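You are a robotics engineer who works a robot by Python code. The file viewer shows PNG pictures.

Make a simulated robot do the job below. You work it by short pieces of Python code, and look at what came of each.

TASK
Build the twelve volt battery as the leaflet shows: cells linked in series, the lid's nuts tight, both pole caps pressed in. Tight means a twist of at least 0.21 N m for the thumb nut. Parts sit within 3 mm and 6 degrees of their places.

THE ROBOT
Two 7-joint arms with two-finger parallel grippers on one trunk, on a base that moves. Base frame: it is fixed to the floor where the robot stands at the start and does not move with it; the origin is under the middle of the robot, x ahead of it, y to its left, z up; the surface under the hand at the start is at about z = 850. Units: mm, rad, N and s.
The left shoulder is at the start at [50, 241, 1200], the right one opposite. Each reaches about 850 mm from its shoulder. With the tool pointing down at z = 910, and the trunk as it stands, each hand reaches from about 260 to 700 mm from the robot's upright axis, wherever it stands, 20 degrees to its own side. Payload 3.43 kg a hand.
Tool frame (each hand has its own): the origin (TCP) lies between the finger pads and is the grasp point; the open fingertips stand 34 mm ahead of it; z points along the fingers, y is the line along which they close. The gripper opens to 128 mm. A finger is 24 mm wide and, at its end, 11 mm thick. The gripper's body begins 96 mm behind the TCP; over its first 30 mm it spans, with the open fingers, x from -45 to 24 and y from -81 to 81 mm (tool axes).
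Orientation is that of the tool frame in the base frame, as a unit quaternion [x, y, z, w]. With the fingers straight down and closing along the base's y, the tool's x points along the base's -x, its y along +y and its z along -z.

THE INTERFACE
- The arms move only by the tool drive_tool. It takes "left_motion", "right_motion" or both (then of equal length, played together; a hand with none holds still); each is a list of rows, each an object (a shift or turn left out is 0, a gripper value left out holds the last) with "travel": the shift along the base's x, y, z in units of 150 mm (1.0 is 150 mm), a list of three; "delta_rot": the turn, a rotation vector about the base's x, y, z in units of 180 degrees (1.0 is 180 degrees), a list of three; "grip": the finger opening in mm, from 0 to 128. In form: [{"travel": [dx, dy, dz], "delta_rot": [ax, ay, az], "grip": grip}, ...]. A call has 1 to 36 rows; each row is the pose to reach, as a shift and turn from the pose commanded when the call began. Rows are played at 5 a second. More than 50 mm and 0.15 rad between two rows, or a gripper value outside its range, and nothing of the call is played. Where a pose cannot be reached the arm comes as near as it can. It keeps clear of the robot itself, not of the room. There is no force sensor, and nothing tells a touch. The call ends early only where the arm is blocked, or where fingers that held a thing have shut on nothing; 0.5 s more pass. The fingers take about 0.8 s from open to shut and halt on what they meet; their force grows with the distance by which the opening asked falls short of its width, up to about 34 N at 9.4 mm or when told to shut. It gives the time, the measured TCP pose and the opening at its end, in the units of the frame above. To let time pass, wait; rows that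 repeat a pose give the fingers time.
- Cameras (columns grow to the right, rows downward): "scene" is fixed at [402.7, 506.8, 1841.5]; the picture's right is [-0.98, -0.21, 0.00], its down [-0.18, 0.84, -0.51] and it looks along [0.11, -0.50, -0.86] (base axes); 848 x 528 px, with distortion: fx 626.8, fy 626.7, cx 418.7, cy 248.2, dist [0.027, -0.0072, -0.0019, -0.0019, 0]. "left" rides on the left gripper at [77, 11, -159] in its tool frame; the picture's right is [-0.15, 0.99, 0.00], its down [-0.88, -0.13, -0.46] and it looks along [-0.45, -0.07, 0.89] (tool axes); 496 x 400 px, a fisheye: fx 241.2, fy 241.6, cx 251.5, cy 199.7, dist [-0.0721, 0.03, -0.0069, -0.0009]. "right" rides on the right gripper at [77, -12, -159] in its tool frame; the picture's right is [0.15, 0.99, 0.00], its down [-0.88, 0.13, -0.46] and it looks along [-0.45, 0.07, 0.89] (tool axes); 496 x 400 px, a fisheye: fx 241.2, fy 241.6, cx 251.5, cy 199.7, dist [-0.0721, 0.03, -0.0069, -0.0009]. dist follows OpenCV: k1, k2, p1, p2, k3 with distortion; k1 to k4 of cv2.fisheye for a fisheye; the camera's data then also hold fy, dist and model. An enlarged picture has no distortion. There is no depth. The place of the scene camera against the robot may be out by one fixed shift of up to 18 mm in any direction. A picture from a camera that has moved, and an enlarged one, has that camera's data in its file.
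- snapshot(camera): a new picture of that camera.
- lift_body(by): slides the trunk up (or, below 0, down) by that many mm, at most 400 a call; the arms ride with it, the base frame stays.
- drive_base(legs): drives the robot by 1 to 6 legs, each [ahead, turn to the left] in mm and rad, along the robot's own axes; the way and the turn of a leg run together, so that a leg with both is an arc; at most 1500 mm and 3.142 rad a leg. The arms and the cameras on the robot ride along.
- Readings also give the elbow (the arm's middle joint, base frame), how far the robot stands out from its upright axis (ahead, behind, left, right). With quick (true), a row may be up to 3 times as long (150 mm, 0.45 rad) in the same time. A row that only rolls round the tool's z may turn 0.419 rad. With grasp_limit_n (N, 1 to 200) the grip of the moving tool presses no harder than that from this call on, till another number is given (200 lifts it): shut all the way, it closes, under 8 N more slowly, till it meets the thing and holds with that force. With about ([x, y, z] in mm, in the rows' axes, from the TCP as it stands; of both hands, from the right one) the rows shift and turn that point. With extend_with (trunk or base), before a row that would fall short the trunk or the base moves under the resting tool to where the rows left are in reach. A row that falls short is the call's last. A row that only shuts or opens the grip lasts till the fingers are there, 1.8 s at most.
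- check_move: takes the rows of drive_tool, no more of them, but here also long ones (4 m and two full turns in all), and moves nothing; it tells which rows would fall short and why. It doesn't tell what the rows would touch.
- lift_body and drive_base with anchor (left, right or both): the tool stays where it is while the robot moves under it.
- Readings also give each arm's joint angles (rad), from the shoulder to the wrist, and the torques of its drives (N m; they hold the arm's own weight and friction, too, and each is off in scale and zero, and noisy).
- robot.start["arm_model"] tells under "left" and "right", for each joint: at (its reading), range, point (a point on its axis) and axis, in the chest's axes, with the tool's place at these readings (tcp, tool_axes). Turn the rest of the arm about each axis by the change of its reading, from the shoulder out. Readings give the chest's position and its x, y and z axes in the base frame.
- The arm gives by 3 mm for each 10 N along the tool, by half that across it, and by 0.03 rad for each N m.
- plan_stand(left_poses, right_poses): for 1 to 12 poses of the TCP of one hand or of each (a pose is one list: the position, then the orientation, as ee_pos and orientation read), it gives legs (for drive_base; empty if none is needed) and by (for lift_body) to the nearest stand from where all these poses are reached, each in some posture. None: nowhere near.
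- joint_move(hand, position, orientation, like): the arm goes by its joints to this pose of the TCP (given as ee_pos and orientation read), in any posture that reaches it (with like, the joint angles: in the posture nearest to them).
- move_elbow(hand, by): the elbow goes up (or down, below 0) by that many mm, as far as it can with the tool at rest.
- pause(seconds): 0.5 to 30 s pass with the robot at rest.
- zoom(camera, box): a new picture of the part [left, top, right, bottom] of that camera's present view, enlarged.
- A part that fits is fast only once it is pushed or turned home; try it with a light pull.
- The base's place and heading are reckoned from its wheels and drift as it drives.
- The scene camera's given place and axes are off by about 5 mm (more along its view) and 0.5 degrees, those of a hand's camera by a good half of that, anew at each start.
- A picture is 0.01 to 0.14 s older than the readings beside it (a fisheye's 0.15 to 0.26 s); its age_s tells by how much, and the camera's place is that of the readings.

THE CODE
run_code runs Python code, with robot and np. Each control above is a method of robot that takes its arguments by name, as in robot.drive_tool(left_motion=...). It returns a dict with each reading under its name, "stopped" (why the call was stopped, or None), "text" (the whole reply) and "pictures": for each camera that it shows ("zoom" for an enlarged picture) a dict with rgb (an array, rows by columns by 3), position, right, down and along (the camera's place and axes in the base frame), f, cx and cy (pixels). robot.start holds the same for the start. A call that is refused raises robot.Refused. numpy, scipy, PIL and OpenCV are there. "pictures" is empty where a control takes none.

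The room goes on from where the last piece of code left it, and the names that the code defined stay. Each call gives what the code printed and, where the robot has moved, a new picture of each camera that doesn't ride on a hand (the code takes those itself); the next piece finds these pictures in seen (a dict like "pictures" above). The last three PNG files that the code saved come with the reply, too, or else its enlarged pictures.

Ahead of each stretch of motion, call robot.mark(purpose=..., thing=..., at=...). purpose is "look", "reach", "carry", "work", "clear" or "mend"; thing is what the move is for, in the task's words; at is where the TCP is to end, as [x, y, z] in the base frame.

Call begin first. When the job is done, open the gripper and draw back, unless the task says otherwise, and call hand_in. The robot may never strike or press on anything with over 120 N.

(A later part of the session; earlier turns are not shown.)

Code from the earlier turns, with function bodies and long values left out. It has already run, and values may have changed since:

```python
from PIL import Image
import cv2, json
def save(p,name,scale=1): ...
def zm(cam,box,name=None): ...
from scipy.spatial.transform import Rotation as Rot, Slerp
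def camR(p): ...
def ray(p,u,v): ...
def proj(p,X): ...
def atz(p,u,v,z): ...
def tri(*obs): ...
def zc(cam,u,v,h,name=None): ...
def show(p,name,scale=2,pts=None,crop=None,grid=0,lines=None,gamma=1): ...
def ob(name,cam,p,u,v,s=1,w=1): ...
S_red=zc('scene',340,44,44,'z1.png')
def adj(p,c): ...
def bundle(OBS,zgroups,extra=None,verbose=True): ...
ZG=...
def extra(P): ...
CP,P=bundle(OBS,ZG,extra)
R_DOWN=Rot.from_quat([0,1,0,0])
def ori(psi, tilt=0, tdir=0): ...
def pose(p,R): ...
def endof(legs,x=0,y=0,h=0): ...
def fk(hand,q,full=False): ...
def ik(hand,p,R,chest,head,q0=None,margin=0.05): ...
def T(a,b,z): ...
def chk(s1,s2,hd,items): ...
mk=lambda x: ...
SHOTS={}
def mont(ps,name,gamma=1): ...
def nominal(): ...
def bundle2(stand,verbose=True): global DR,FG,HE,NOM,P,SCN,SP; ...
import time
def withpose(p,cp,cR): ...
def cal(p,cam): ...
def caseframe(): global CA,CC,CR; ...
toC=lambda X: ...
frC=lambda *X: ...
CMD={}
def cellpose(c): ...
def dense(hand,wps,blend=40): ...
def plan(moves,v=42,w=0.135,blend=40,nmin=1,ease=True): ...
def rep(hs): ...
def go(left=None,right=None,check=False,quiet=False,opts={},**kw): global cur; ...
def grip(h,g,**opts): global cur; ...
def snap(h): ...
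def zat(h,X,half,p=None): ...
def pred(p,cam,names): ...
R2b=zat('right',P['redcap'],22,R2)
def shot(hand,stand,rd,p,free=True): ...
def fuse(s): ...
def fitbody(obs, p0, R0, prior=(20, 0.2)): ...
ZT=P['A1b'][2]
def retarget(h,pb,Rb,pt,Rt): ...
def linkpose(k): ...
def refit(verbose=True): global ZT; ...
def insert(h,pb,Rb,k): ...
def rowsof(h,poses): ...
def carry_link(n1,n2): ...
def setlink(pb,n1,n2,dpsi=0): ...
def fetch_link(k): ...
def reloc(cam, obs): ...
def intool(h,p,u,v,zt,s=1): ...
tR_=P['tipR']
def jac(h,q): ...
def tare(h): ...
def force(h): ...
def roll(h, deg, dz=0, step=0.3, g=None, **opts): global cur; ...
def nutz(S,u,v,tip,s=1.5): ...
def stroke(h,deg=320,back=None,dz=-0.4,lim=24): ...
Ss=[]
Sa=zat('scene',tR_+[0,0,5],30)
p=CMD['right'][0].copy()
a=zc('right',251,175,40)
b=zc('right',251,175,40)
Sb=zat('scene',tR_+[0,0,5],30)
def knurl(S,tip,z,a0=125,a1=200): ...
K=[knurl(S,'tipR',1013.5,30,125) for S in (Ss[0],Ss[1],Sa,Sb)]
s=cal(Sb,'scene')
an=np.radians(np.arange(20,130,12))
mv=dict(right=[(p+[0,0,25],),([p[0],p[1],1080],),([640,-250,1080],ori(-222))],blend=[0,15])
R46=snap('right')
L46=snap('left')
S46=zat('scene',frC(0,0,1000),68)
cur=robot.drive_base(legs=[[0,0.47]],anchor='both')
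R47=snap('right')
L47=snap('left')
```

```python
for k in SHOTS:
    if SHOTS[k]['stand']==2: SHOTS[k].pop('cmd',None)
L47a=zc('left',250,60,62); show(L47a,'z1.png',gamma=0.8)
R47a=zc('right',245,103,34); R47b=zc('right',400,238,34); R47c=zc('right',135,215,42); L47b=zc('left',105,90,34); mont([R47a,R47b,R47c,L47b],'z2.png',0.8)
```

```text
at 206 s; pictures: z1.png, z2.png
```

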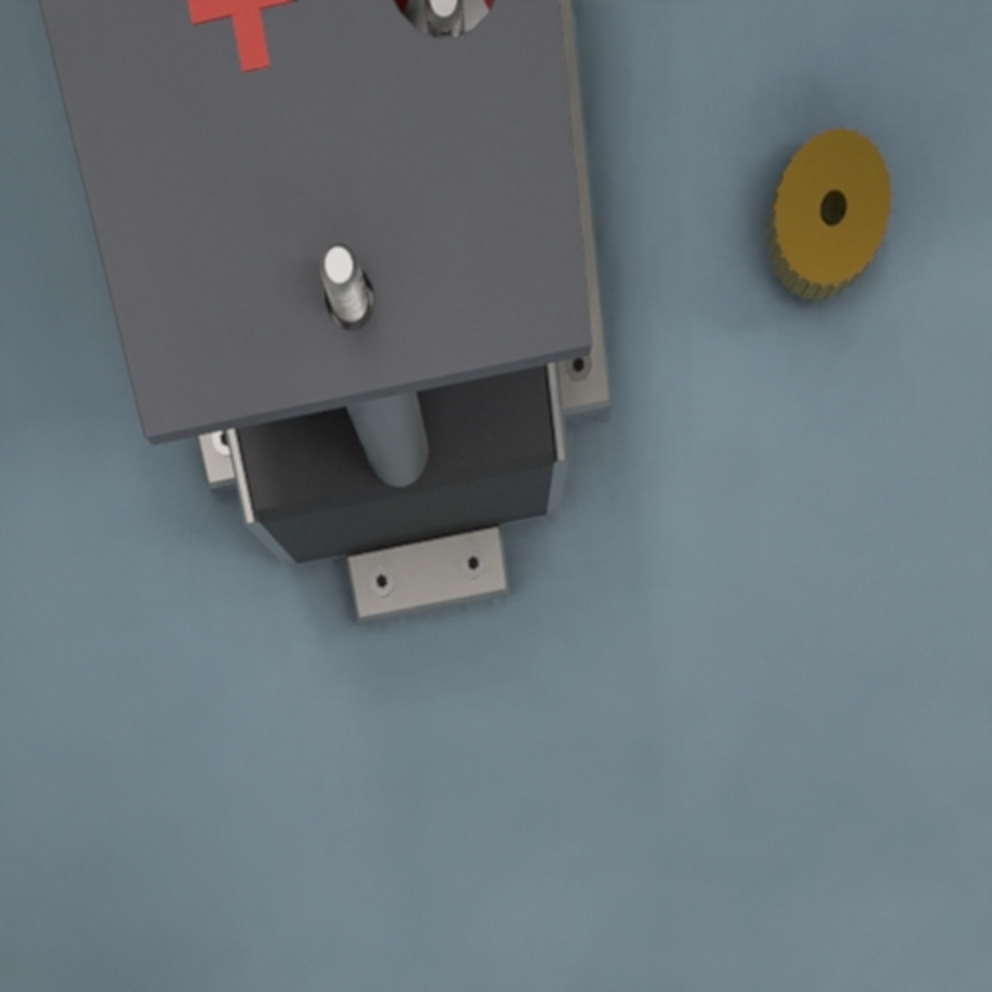

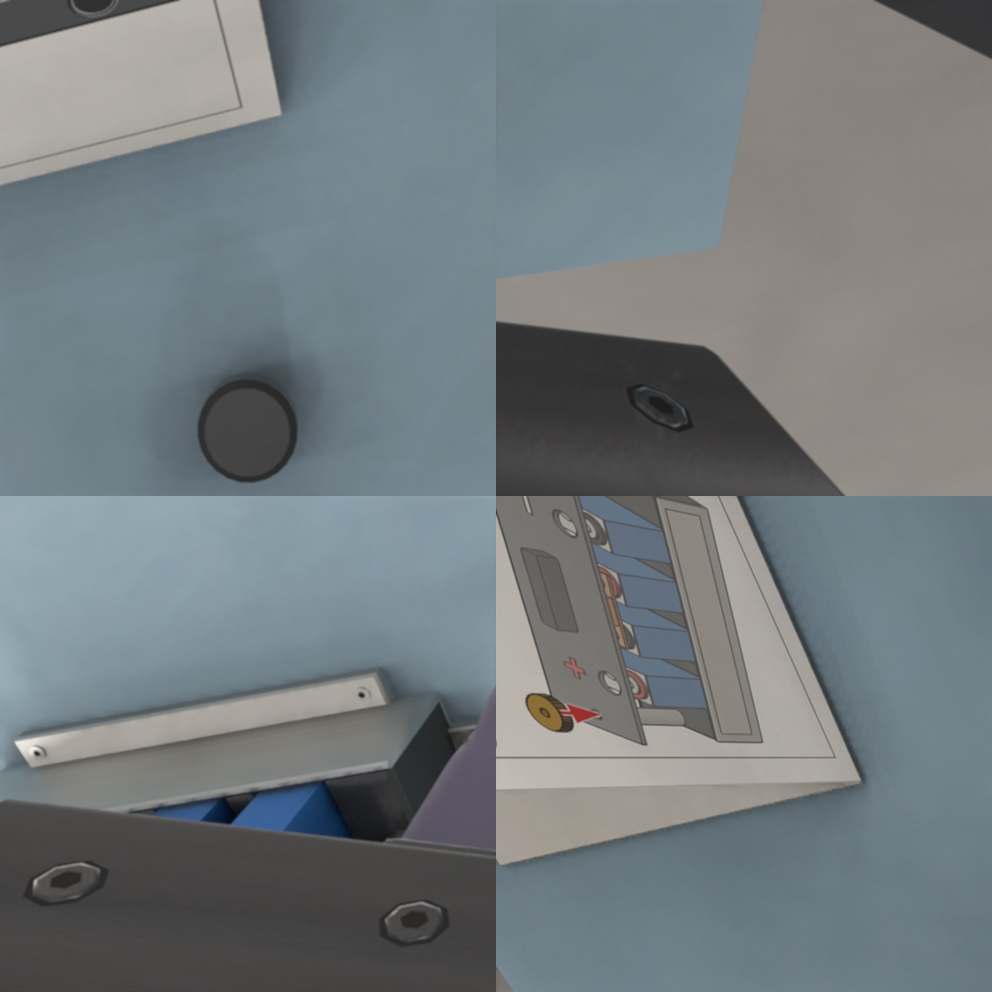

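```python
for n,u,v in [('tipL',338.5,265),('L_c1',145,436),('L_c4',592,345),('s1',382,581),('s2',473.5,563),('s3',578.5,365),('nutA',833.5,207.5)]: ob(n,'left',L47a,u,v,2)
ob('leafL','left',L47b,861-496,781-496); ob('leafR','right',R47a,281,114); ob('blackcap','right',R47a,247.5,432); ob('tab_near','right',R47b,719-496,247)
ob('s6','right',R47c,362.5,694-496,1,0.6); ob('s4','right',R47c,36.5,753-496,1,0.6)
t=time.time(); refit(); print(time.time()-t)
for h,p_ in (('left',L47),('right',R47)):
    k=(h,)+tuple(np.round(p_['position'],1)); print(SP[k][2]-CMD[h][0]); 
    yaw=(SP[k][3]*R_DOWN.inv()).as_euler('zyx',degrees=True); print(yaw)
    CMD[h][0]=SP[k][2].copy(); CMD[h][1]=SP[k][3]
print(P['nutA'],P['redcap'],P['blackcap'],toC(P['tipL']),toC(P['L_Hp']))
def circ(c,r,z,n=40,a0=0,a1=360): an=np.radians(np.linspace(a0,a1,n)); return np.c_[c[0]+r*np.cos(an),c[1]+r*np.sin(an),np.full(n,z)]
Sk=zat('scene',P['blackcap']-[0,0,8],12); zt=P['blackcap'][2]
def capl(p,c): return [proj(p,circ(c,r,z)) for r,z in ((10.5,zt),(12,zt-15),(9,ZT))]
show(Sk,'z1.png',1.5,gamma=0.55,lines=capl(cal(Sk,'scene'),P['blackcap']))
show(S_red,'z2.png',6,gamma=0.7,crop=[340,150,480,280],lines=capl(cal(S_red,'scene'),P['redcap']))
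show(R2b,'z3.png',6,gamma=0.7,crop=[250,160,390,270],lines=capl(cal(R2b,'right'),P['redcap']))
```

```text
cost 195.4 [('Dred', 'scene', 24, 1.9), ('FLbot', 'left', 0, 1.9), ('Dblk', 'left', 2, 1.9), ('tab_near', 'scene', 24, 1.8), ('blackcap', 'right', 3, 1.8), ('C4', 'right', 3, 1.7)] [0.6 1.  0.3 0.6 1.  0.3 0.8 0.8]
he [[ 2.332  1.832 -5.452  0.04  -0.061 -0.135]
 [-1.548  3.5   -0.566  0.304 -0.118 -0.045]] 
sd [[0.239 0.215 0.766 0.04  0.041 0.039]
 [0.209 0.185 0.76  0.035 0.034 0.035]] 
scene [  0.652   4.195 -18.936   0.238   0.45   -0.108] fg [0.113 0.928 0.402] dr [-1.941  6.137 -0.007  0.972  0.975  0.023  0.    -0.    -0.   ]
[[ 0.174  0.048  0.01   0.03   0.008 -0.01 ]
 [ 1.004  0.183  1.307  0.049 -0.018  0.019]
 [ 0.116  0.167 -0.466 -0.013 -0.035 -0.074]
 [-0.116 -0.172  0.356 -0.065  0.002  0.056]]
case [627.174  86.611   0.   ] -21.204169746205224 table 850.2373270997373
1.3278870582580566
[-0.658 -1.026  0.52 ]
[67.871  0.071  0.084]
[-0.373 -0.315 -0.671]
[139.14   -0.149   0.154]
[544.393 184.579 863.414] [ 802.176 -556.035  869.209] [ 665.566 -241.424  869.253] [   0.483  100.166 1010.713] [-21.693  64.758 998.359]
at 206 s; pictures: z1.png, z2.png, z3.png
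```

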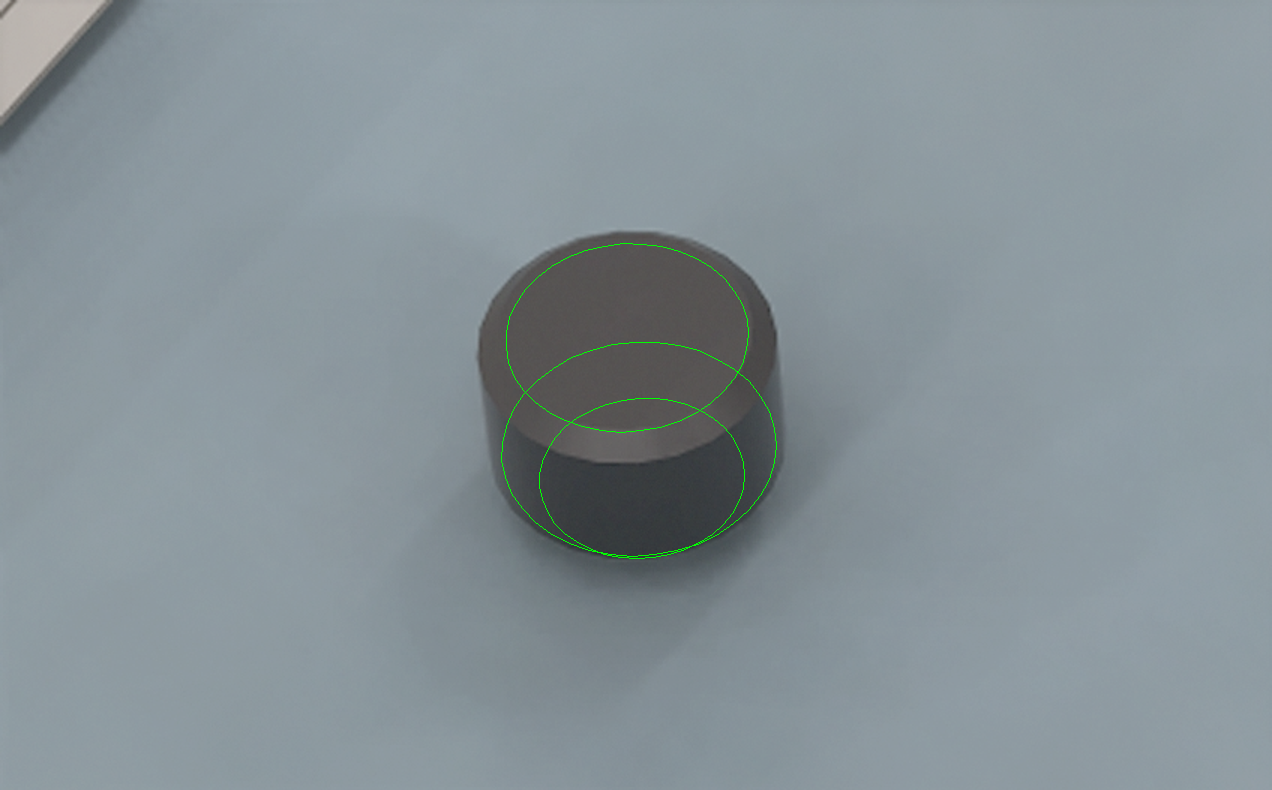

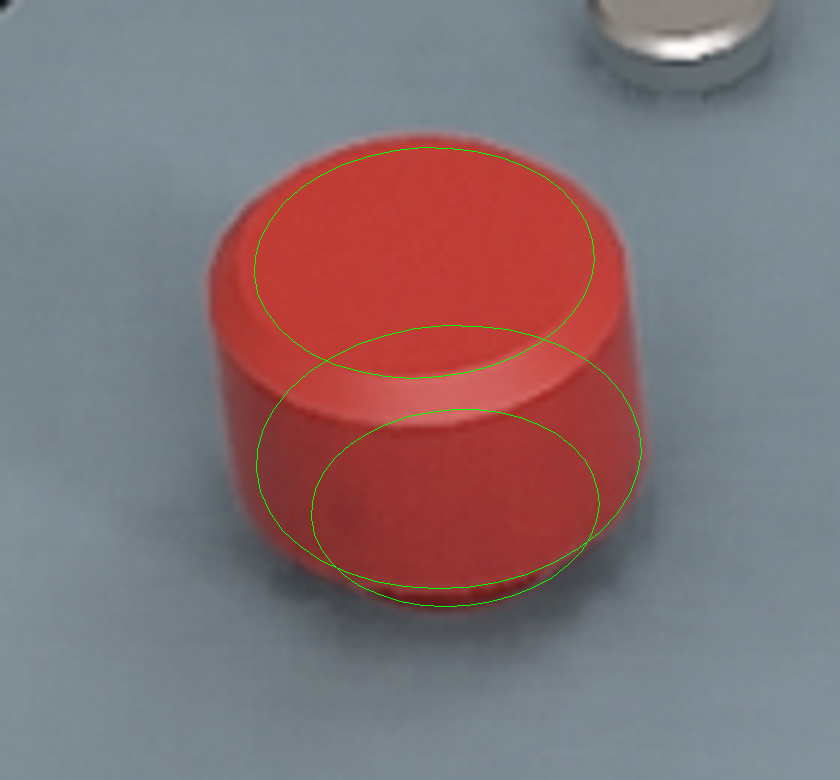

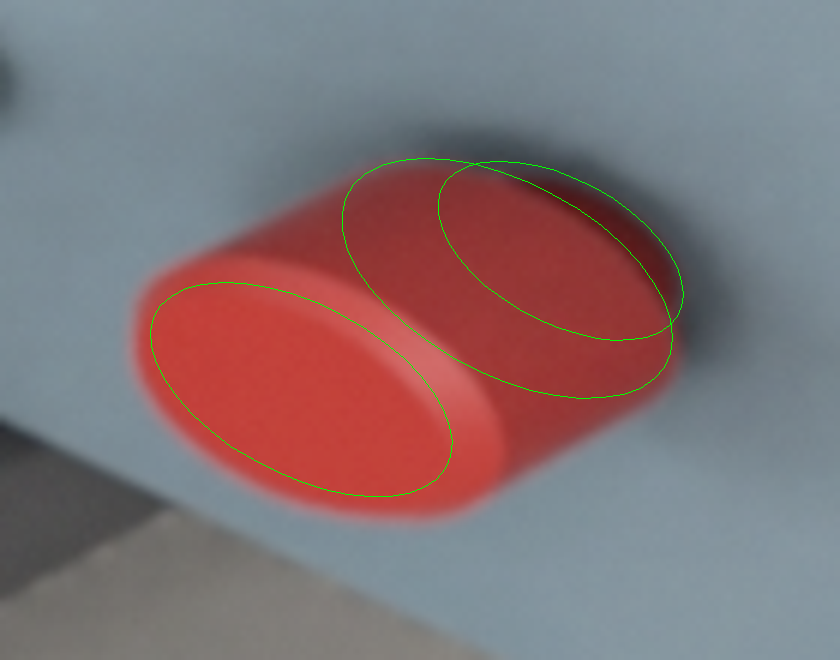

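```python
nA=P['nutA']; rc=P['redcap']; TH=25
Rrc=ori(-40.5-180,TH,-40.5)
def captcp(c,R): return np.r_[c[:2],ZT+9]-R.apply([-6,0,34])
prc=captcp(rc,Rrc); print(prc,Rrc.apply([1,0,0]))
mv=dict(left=[([nA[0],nA[1],1065],ori(160)),([nA[0],nA[1],922],ori(170))],right=[(prc+[0,0,35],Rrc)],blend=40)
go(check=True,**mv); go(check=True,right=[(prc+[0,0,35],Rrc),(prc,)])
robot.mark(purpose='reach',thing='thumb nut',at=[float(nA[0]),float(nA[1]),float(ZT+36.5)])
go(**mv)
L48=snap('left'); L48a=zc('left',251,150,62); show(L48a,'z1.png',pts=pred(L48a,'left',['nutA','s3','s2']))
R48=snap('right'); R48a=zc('right',251,135,75); show(R48a,'z2.png',pts=pred(R48a,'right',['redcap','tab_far']))
L48b=zat('left',P['tipL']+[0,-20,-20],70,L48); show(L48b,'z3.png',pts=pred(L48b,'left',['tipL','L_c4','L_Hp','L_plus']))
```

```text
[ 795.385 -550.235  892.588] [ 0.689 -0.589  0.423]
17 rows: every row is in reach
12 rows: every row is in reach
left pos [544.3, 184.7, 923.7] err [-0.1  0.1  1.7] [-0.08  0.35  0.02] grip 46.7 
  q [1.866, 0.351, -1.997, 2.162, -1.503, 1.152, 1.564] tq [11.04, 1.09, 6.01, -0.11, -0.06, -0.01, -0.09] elb [572.8, 456.0, 1278.4]
right pos [795.7, -550.8, 927.2] err [ 0.3 -0.6 -0.4] [-0.17 -0.05  0.08] grip 44.7 
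  q [1.669, 1.056, -2.056, 0.789, -1.449, 0.929, 0.469] tq [12.1, -1.01, 3.69, -1.27, -0.06, -0.55, -0.03] elb [448.0, -373.7, 1208.7]
t 210.1 chest [232.8, 129.2, 1200.7] stopped None
at 210 s; pictures: scene, z1.png, z2.png, z3.png
```

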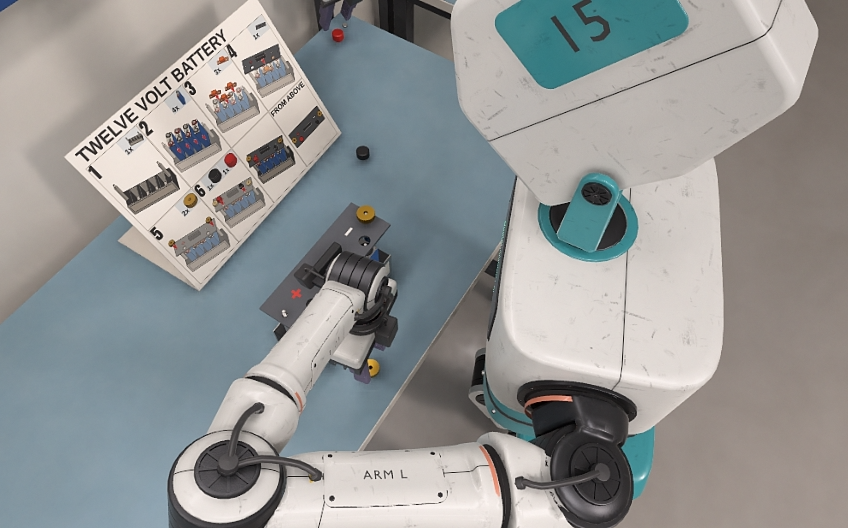

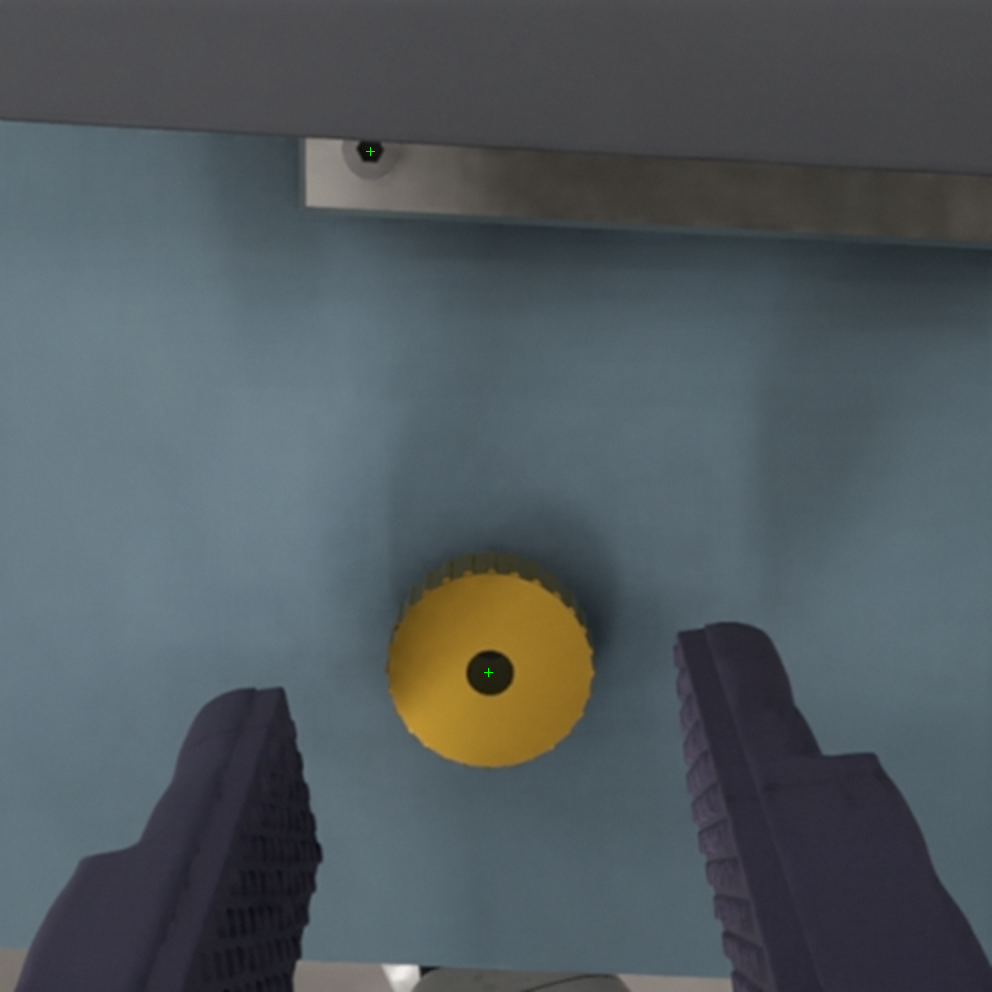

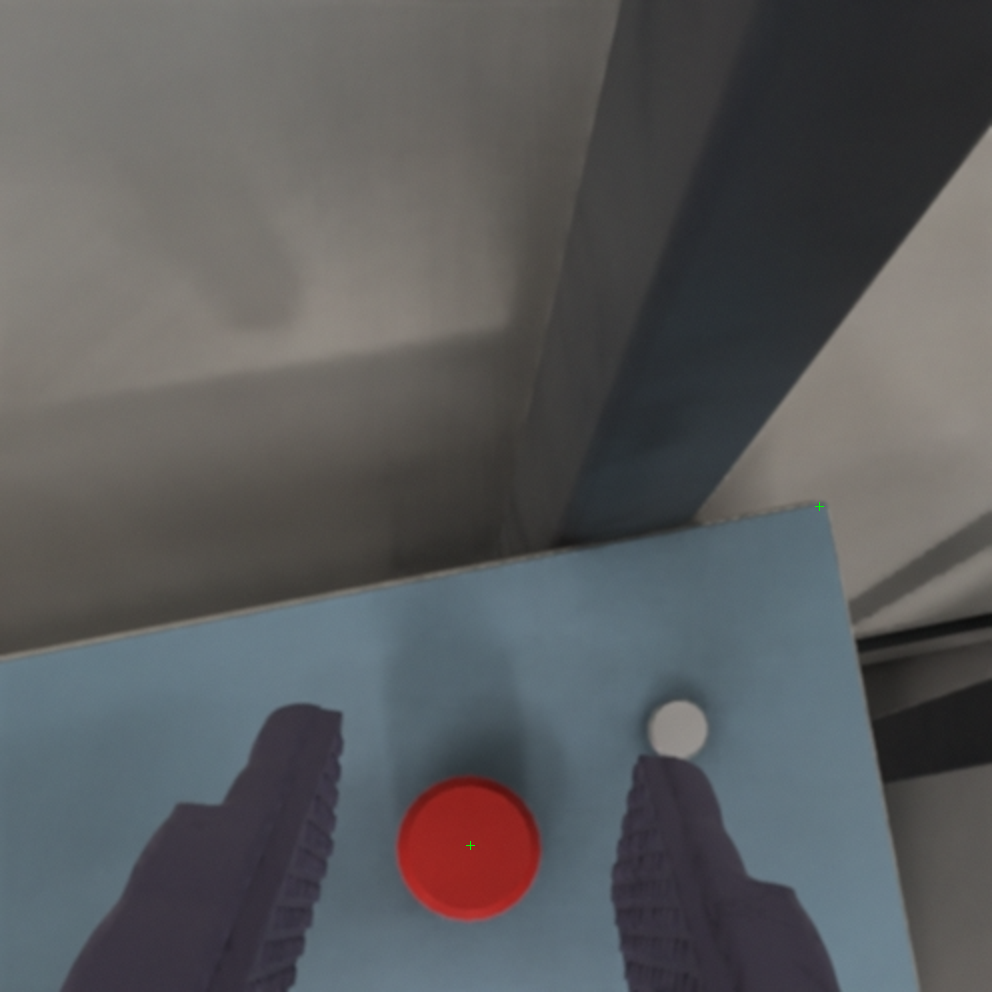

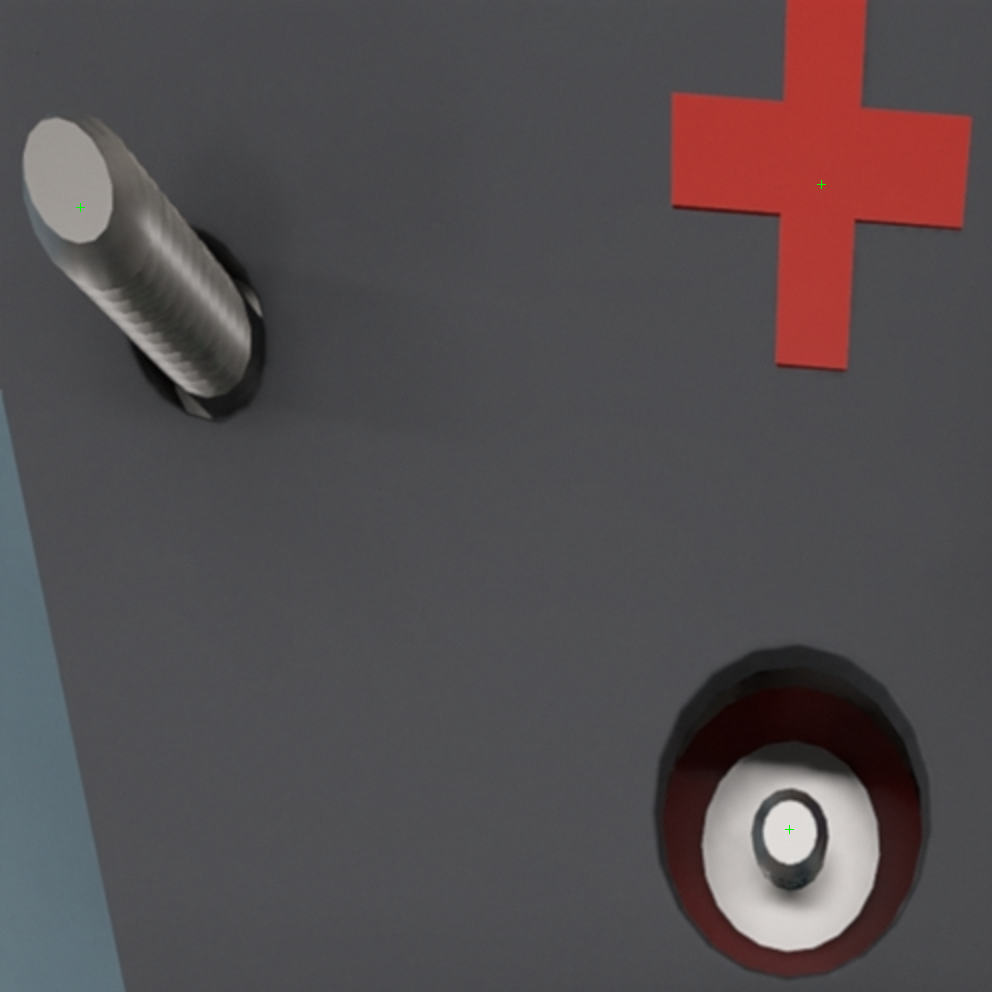

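```python
ob('nutA','left',L48a,490.5,672.5,2); ob('s3','left',L48a,370.5,150,2)
ob('tipL','left',L48b,68,180,2,0.4); ob('L_plus','left',L48b,819.5,160,2,0.4); ob('p1f','left',L48b,790,832,2,0.2)
ob('redcap','right',R48a,469.5,847.5,2,0.8)
refit()
offs={h:SP[(h,)+tuple(np.round(p_['position'],1))][2]-CMD[h][0] for h,p_ in (('left',L48),('right',R48))}; print(offs)
nA=P['nutA']; rc=P['redcap']; prc=captcp(rc,Rrc)
go(left=[(np.r_[nA[:2],ZT+37]-0.7*offs['left'],None,42)],right=[(prc-0.7*offs['right'],None,40)],v=14)
zl=zc('left',251,175,40); zr=zc('right',251,185,40)
cur=robot.drive_tool(left_motion=[{'grip':0.}],right_motion=[{'grip':0.}],grasp_limit_n=200); CMD['left'][2]=CMD['right'][2]=0.; rep(['left','right'])
L49a=zc('left',251,175,40); R49a=zc('right',251,185,40); mont([zl,L49a,zr,R49a],'z1.png')
S49=zat('scene',rc+[0,0,5],20); show(S49,'z2.png',1.5,gamma=0.8)
```

```text
cost 198.0 [('Dred', 'scene', 26, 2.0), ('FLbot', 'left', 0, 2.0), ('Dblk', 'left', 2, 1.9), ('blackcap', 'right', 3, 1.8), ('C4', 'right', 3, 1.7), ('tab_near', 'scene', 26, 1.7)] [0.6 1.  0.2 0.7 1.1 0.3 0.9 0.8]
he [[ 2.196  1.799 -5.239  0.063 -0.057 -0.13 ]
 [-1.557  3.545 -0.457  0.311 -0.121 -0.049]] 
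sd [[0.225 0.198 0.723 0.039 0.037 0.038]
 [0.207 0.183 0.715 0.035 0.033 0.034]] 
scene [  0.883   4.126 -19.092   0.235   0.462  -0.112] fg [0.107 0.893 0.469] dr [-1.841  6.079 -0.007  1.033  0.889  0.023  0.    -0.    -0.   ]
[[ 0.146  0.15  -0.453 -0.016 -0.035 -0.073]
 [-0.044 -0.257  0.396 -0.067  0.007  0.062]
 [-0.193  0.161 -0.618  0.004 -0.038 -0.02 ]
 [ 0.092 -0.059  0.003 -0.001 -0.002  0.   ]]
case [627.266  86.538   0.   ] -21.20467285182403 table 850.1547114566731
{'left': array([-0.894, -0.195,  0.848]), 'right': array([ 0.036, -0.288,  0.006])}
left pos [545.4, 183.8, 888.5] err [ 0.3 -0.8  1.9] [-0.08  0.35  0.02] grip 44.0 
  q [1.792, 0.328, -2.056, 2.133, -1.602, 1.11, 1.588] tq [10.47, 0.0, 5.51, 0.04, -0.07, -0.06, -0.06] elb [580.6, 452.0, 1257.3]
right pos [794.9, -550.7, 891.2] err [-0.4 -0.8 -1.3] [-0.17 -0.05  0.08] grip 41.6 
  q [1.571, 1.033, -2.042, 0.75, -1.417, 0.855, 0.464] tq [12.05, -0.13, 3.47, -1.26, -0.02, -0.51, 0.0] elb [456.2, -371.7, 1193.7]
t 211.4 chest [232.9, 129.1, 1200.7] stopped None
left pos [545.3, 183.8, 888.3] err [ 0.2 -0.8  1.7] [-0.08  0.35  0.02] grip 26.6 
  q [1.792, 0.328, -2.056, 2.133, -1.604, 1.11, 1.588] tq [10.6, 0.01, 5.64, 0.44, -0.01, 0.02, -0.07] elb [580.6, 452.0, 1257.3]
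right pos [795.0, -550.7, 891.2] err [-0.3 -0.8 -1.3] [-0.17 -0.05  0.08] grip 24.3 
  q [1.573, 1.033, -2.042, 0.75, -1.417, 0.855, 0.464] tq [11.74, -0.08, 3.61, -1.57, 0.01, -0.47, -0.05] elb [456.2, -371.7, 1193.7]
t 212.3 chest [232.8, 129.1, 1200.7] stopped None
at 212 s; pictures: scene, z1.png, z2.png
```

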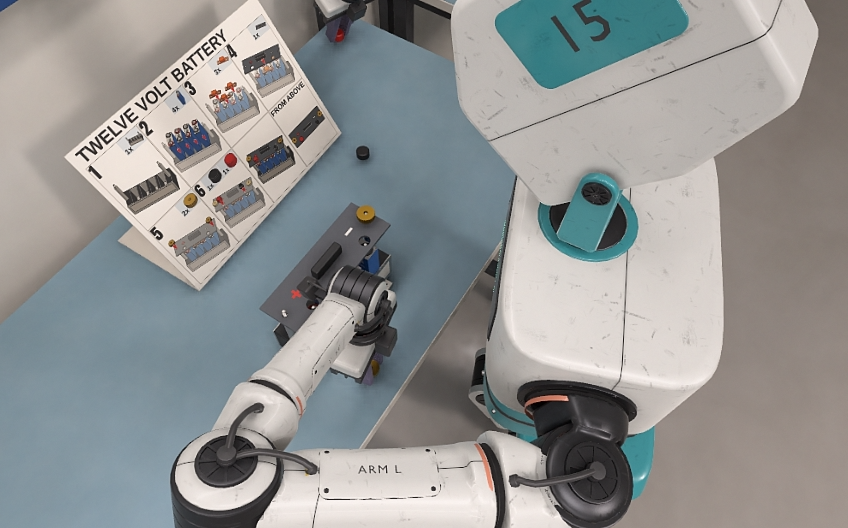

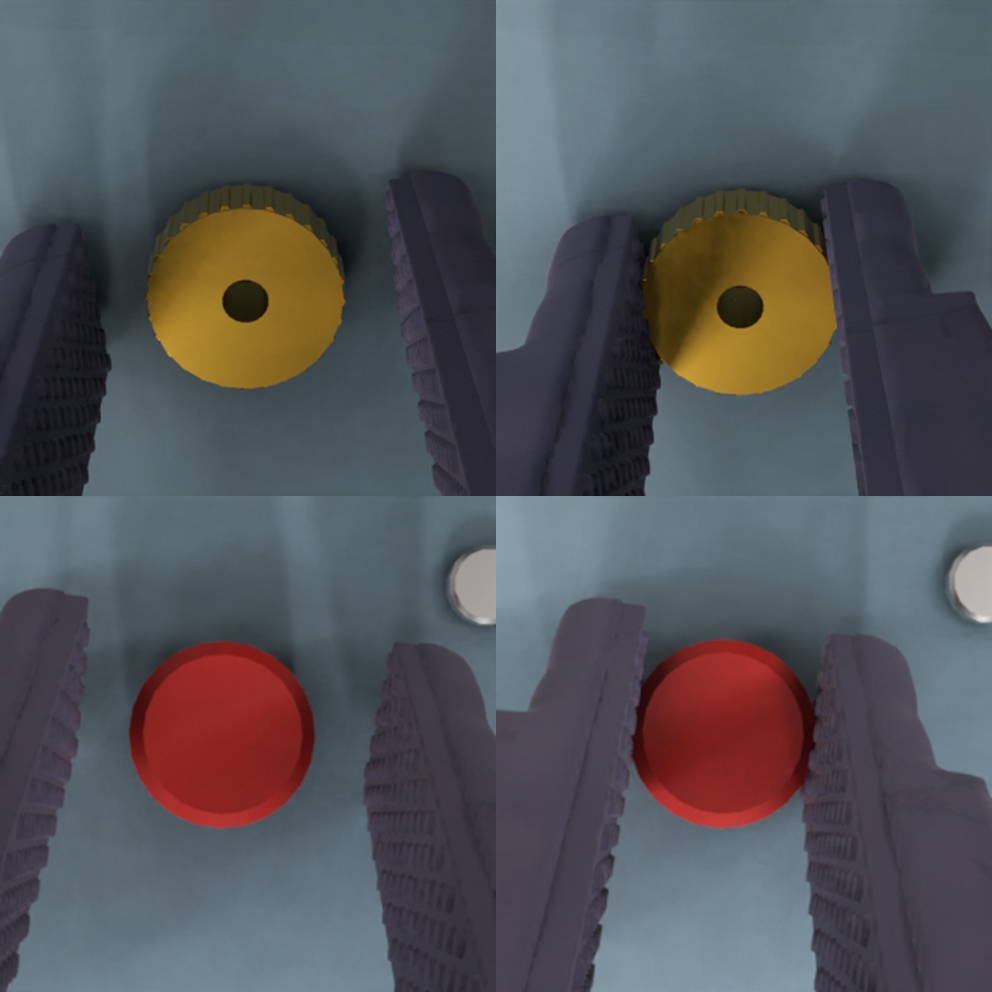

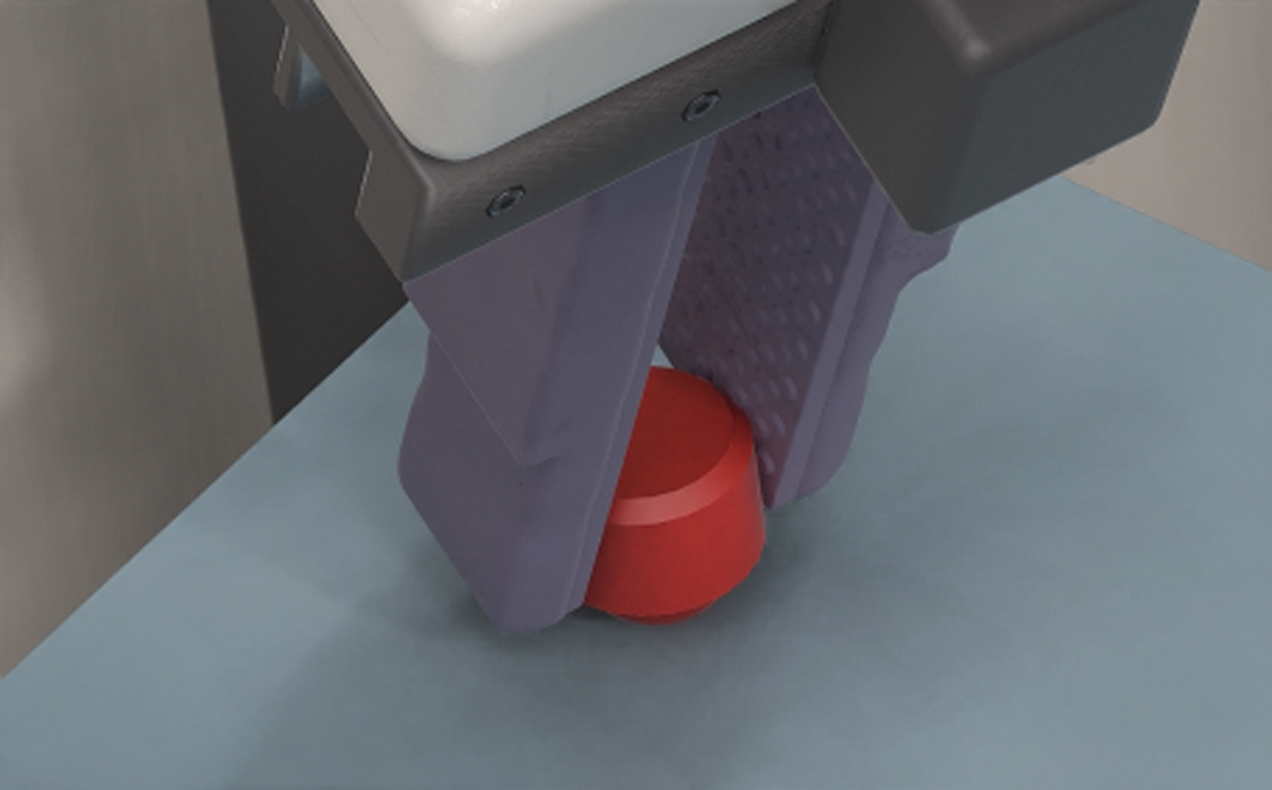

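```python
print(intool('left',L49a,740-496,306.5,23.8))
tL=P['tipL']; p=CMD['left'][0].copy(); Rn=ori(256)
tgt=np.r_[tL[:2],1053]-np.r_[Rn.apply(intool('left',L49a,740-496,306.5,23.8))[:2],0]
mv=dict(left=[(p+[0,0,60],),([p[0],p[1],1078],ori(205)),(tgt+[0,0,24],Rn),(tgt,)],blend=[0,22,10])
go(check=True,**mv)
robot.mark(purpose='carry',thing='thumb nut',at=[float(tL[0]),float(tL[1]),1041])
go(**mv)
L50=snap('left'); L50a=zc('left',251,175,40); L50b=zc('left',251,190,75); show(L50a,'z1.png',gamma=0.8,pts=pred(L50a,'left',['tipL','L_c1','L_c4'])); show(L50b,'z2.png',gamma=0.8,pts=pred(L50b,'left',['L_c1','L_c4','L_plus','s1','s2','s3','s4']))
S50=zat('scene',tL+[0,0,5],30); show(S50,'z3.png',1.5,pts=pred(S50,'scene',['tipL']))
```

```text
[-0.258 -0.028 23.8  ]
15 rows: every row is in reach
left pos [664.1, 180.4, 1053.1] err [0.  0.4 0.1] [0.09 0.07 0.03] grip 26.6 
  q [2.142, 0.309, -1.991, 1.691, -1.042, 1.314, 2.525] tq [12.31, 1.43, 6.14, -2.4, 0.0, 0.02, -0.18] elb [544.0, 446.9, 1354.3]
t 215.8 chest [233.1, 128.8, 1199.3] stopped None
at 216 s; pictures: scene, z1.png, z2.png, z3.png
```

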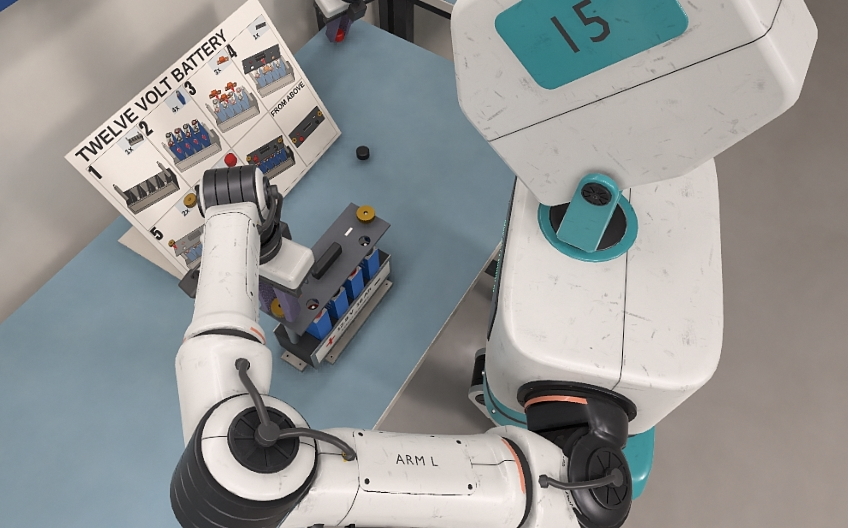

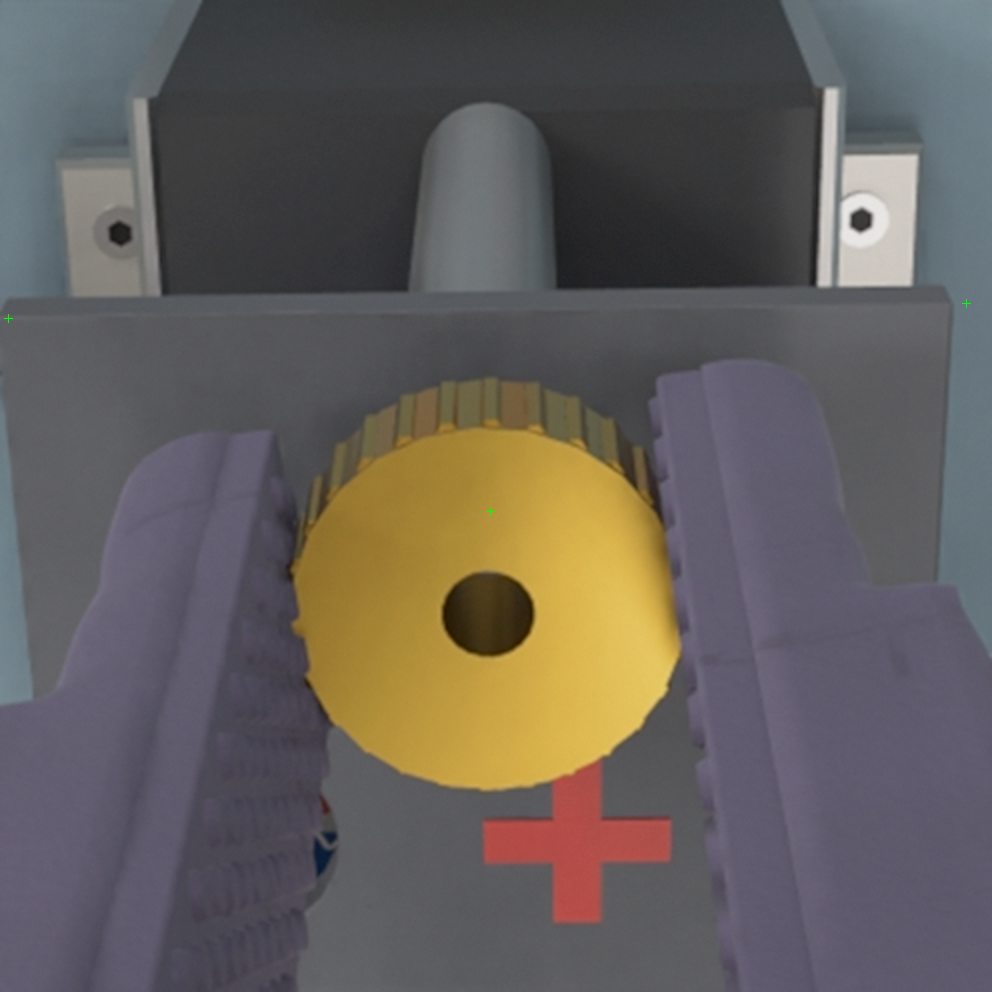

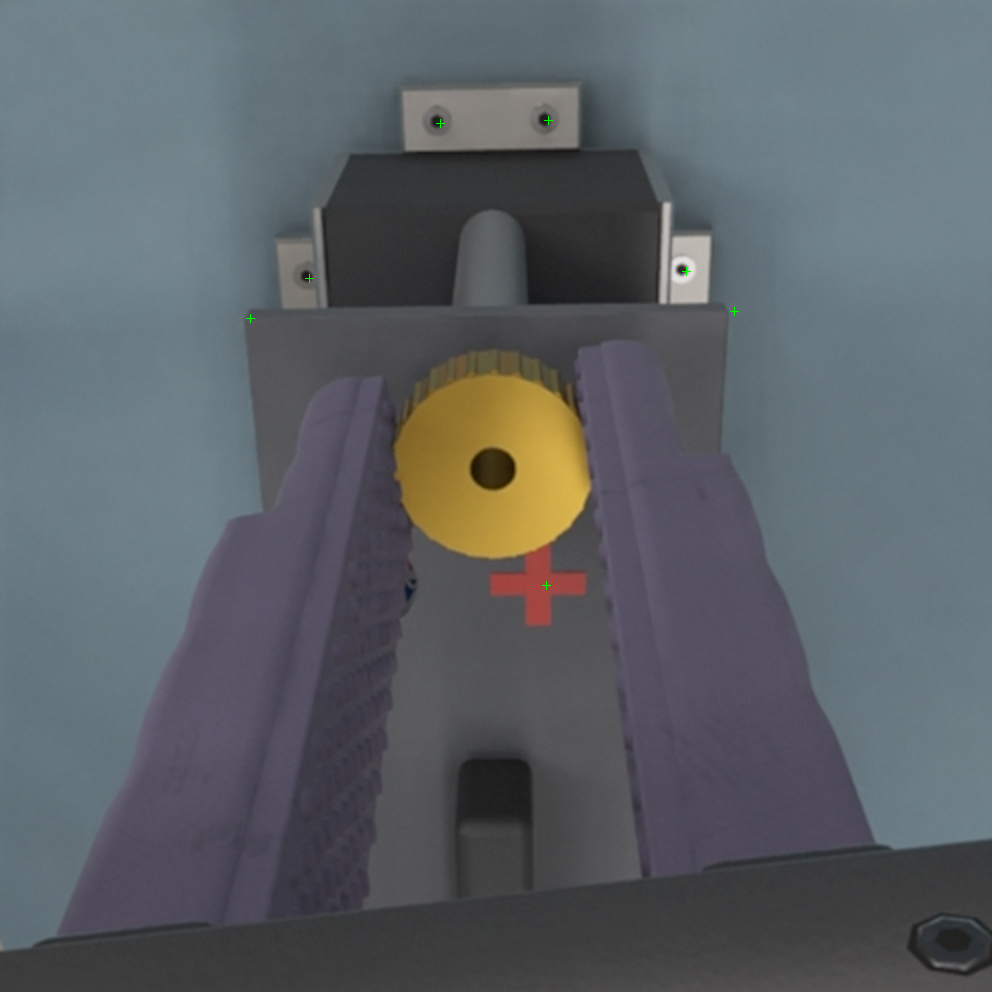

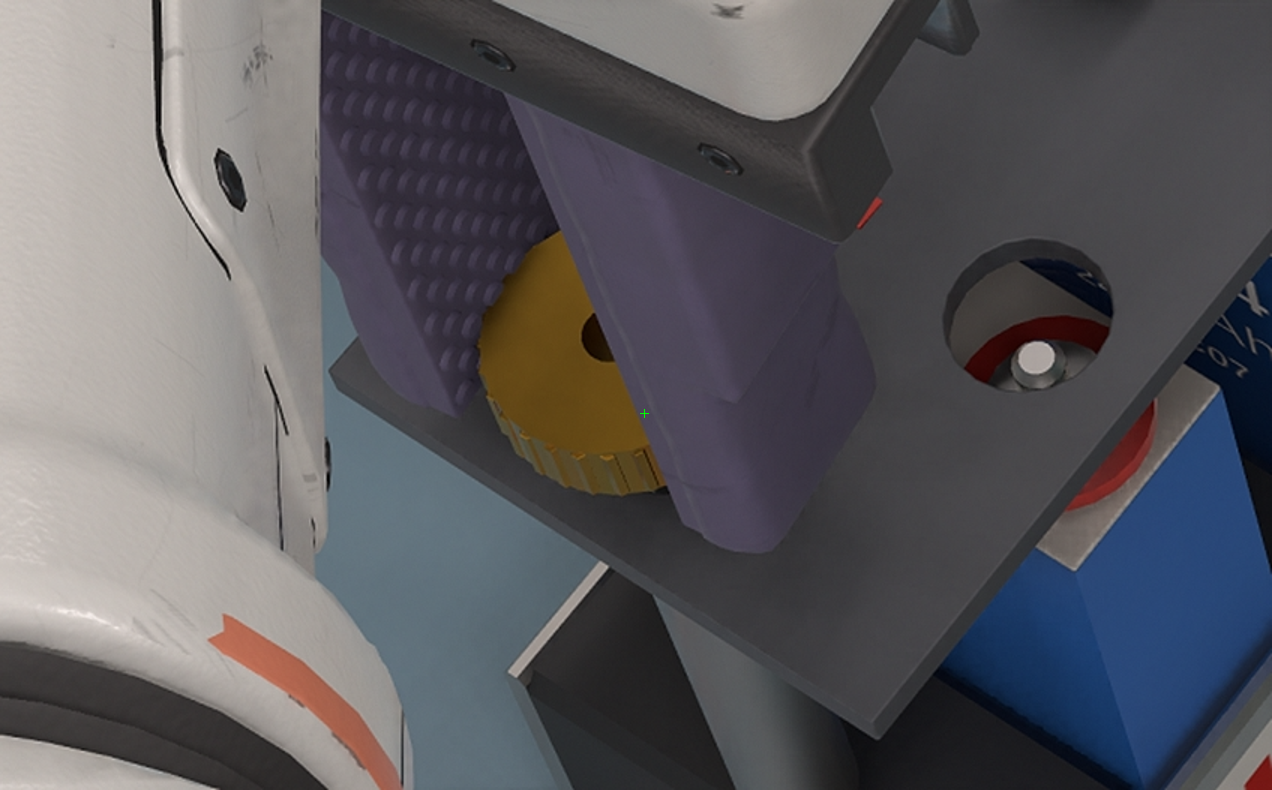

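```python
for n,u,v in [('L_c1',953,302),('L_plus',577.5,841),('s3',120,233),('s4',861.5,220)]: ob(n,'left',L50a,u,v,2)
for n,u,v in [('s2',436.5,121.5),('s1',545,119.5),('L_c4',245,317)]: ob(n,'left',L50b,u,v,2,0.6)
for n,u,v in [('L_c1',329,371),('L_c4',872,723),('L_Hp',1028.5,315)]: ob(n,'scene',S50,u,v,1.5)
refit()
k=('left',)+tuple(np.round(L50['position'],1)); tp,tR=SP[k][2:]
nt=intool('left',L50a,488.5,613.5,23.8,2); nb=tp+tR.apply(nt+[0,0,13.2]); print(nt,'nut bottom',toC(nb),'tip',toC(P['tipL']),'tilt',tR.apply([0,0,1]),'true-cmd',tp-CMD['left'][0])
X,e=tri((cal(L50a,'left'),488.5/2-.25,613.5/2-.25),(cal(S50,'scene'),613/1.5,335.5/1.5)); print('tri',toC(X),e)
tare('left')
pn=CMD['left'][0]+np.r_[(P['tipL']-nb)[:2],0]; dzc=nb[2]-1004.5
go(left=[(pn+[0,0,-4],),(pn+[0,0,-dzc-2.0],)],v=3,blend=1); force('left')
L51a=zc('left',251,175,40); show(L51a,'z1.png',gamma=0.8)
S51=zat('scene',tL+[0,0,5],30); show(S51,'z3.png',1.5,pts=pred(S51,'scene',['tipL']))
print([l for l in cur['text'].split('\n') if 'allow' in l])
```

```text
cost 204.1 [('FLbot', 'left', 0, 2.0), ('Dred', 'scene', 27, 2.0), ('Dblk', 'left', 2, 1.9), ('blackcap', 'right', 3, 1.8), ('tab_near', 'scene', 27, 1.8), ('C4', 'right', 3, 1.7)] [0.8 1.1 0.4 0.5 1.  0.2 0.9 0.8]
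he [[ 2.229  1.885 -5.25   0.053 -0.063 -0.146]
 [-1.56   3.53  -0.471  0.307 -0.117 -0.054]] 
sd [[0.206 0.185 0.72  0.035 0.035 0.037]
 [0.206 0.183 0.713 0.035 0.033 0.034]] 
scene [  0.853   4.288 -19.139   0.243   0.459  -0.117] fg [0.105 0.885 0.412] dr [-2.09   6.233 -0.007  0.842  1.072  0.023  0.    -0.    -0.   ]
[[-0.271 -0.218  0.418 -0.054  0.005  0.052]
 [-0.387  0.401 -0.793  0.002 -0.041 -0.018]
 [ 0.018 -0.034  0.002 -0.001 -0.    -0.   ]
 [ 0.611 -0.385  0.366 -0.017  0.014  0.039]]
case [627.058  86.721   0.   ] -21.20171892365667 table 850.1495013175328
[-0.301  0.039 23.8  ] nut bottom [   1.484   99.427 1016.46 ] tip [   0.462  100.149 1010.671] tilt [-0.001  0.    -1.   ] true-cmd [ 0.408 -0.864  0.46 ]
tri [   1.348   99.337 1028.301] [0.47, 0.47]
left pos [663.8, 179.5, 1041.5] err [ 0.4 -1.6  2.5] [-0.   -0.   -0.06] grip 26.5 
  q [2.126, 0.312, -2.004, 1.707, -1.061, 1.288, 2.534] tq [10.86, 1.18, 4.43, -2.05, -0.06, 0.52, -0.16] elb [542.5, 446.6, 1349.2]
t 217.3 chest [233.0, 128.4, 1199.4] stopped None
  push (case axes) N [-1.1  1.8 -3.6] twist about up 0.03
["left joints allow a turn about the tool's z of: [5.585, -0.873]"]
at 217 s; pictures: scene, z1.png, z3.png
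```

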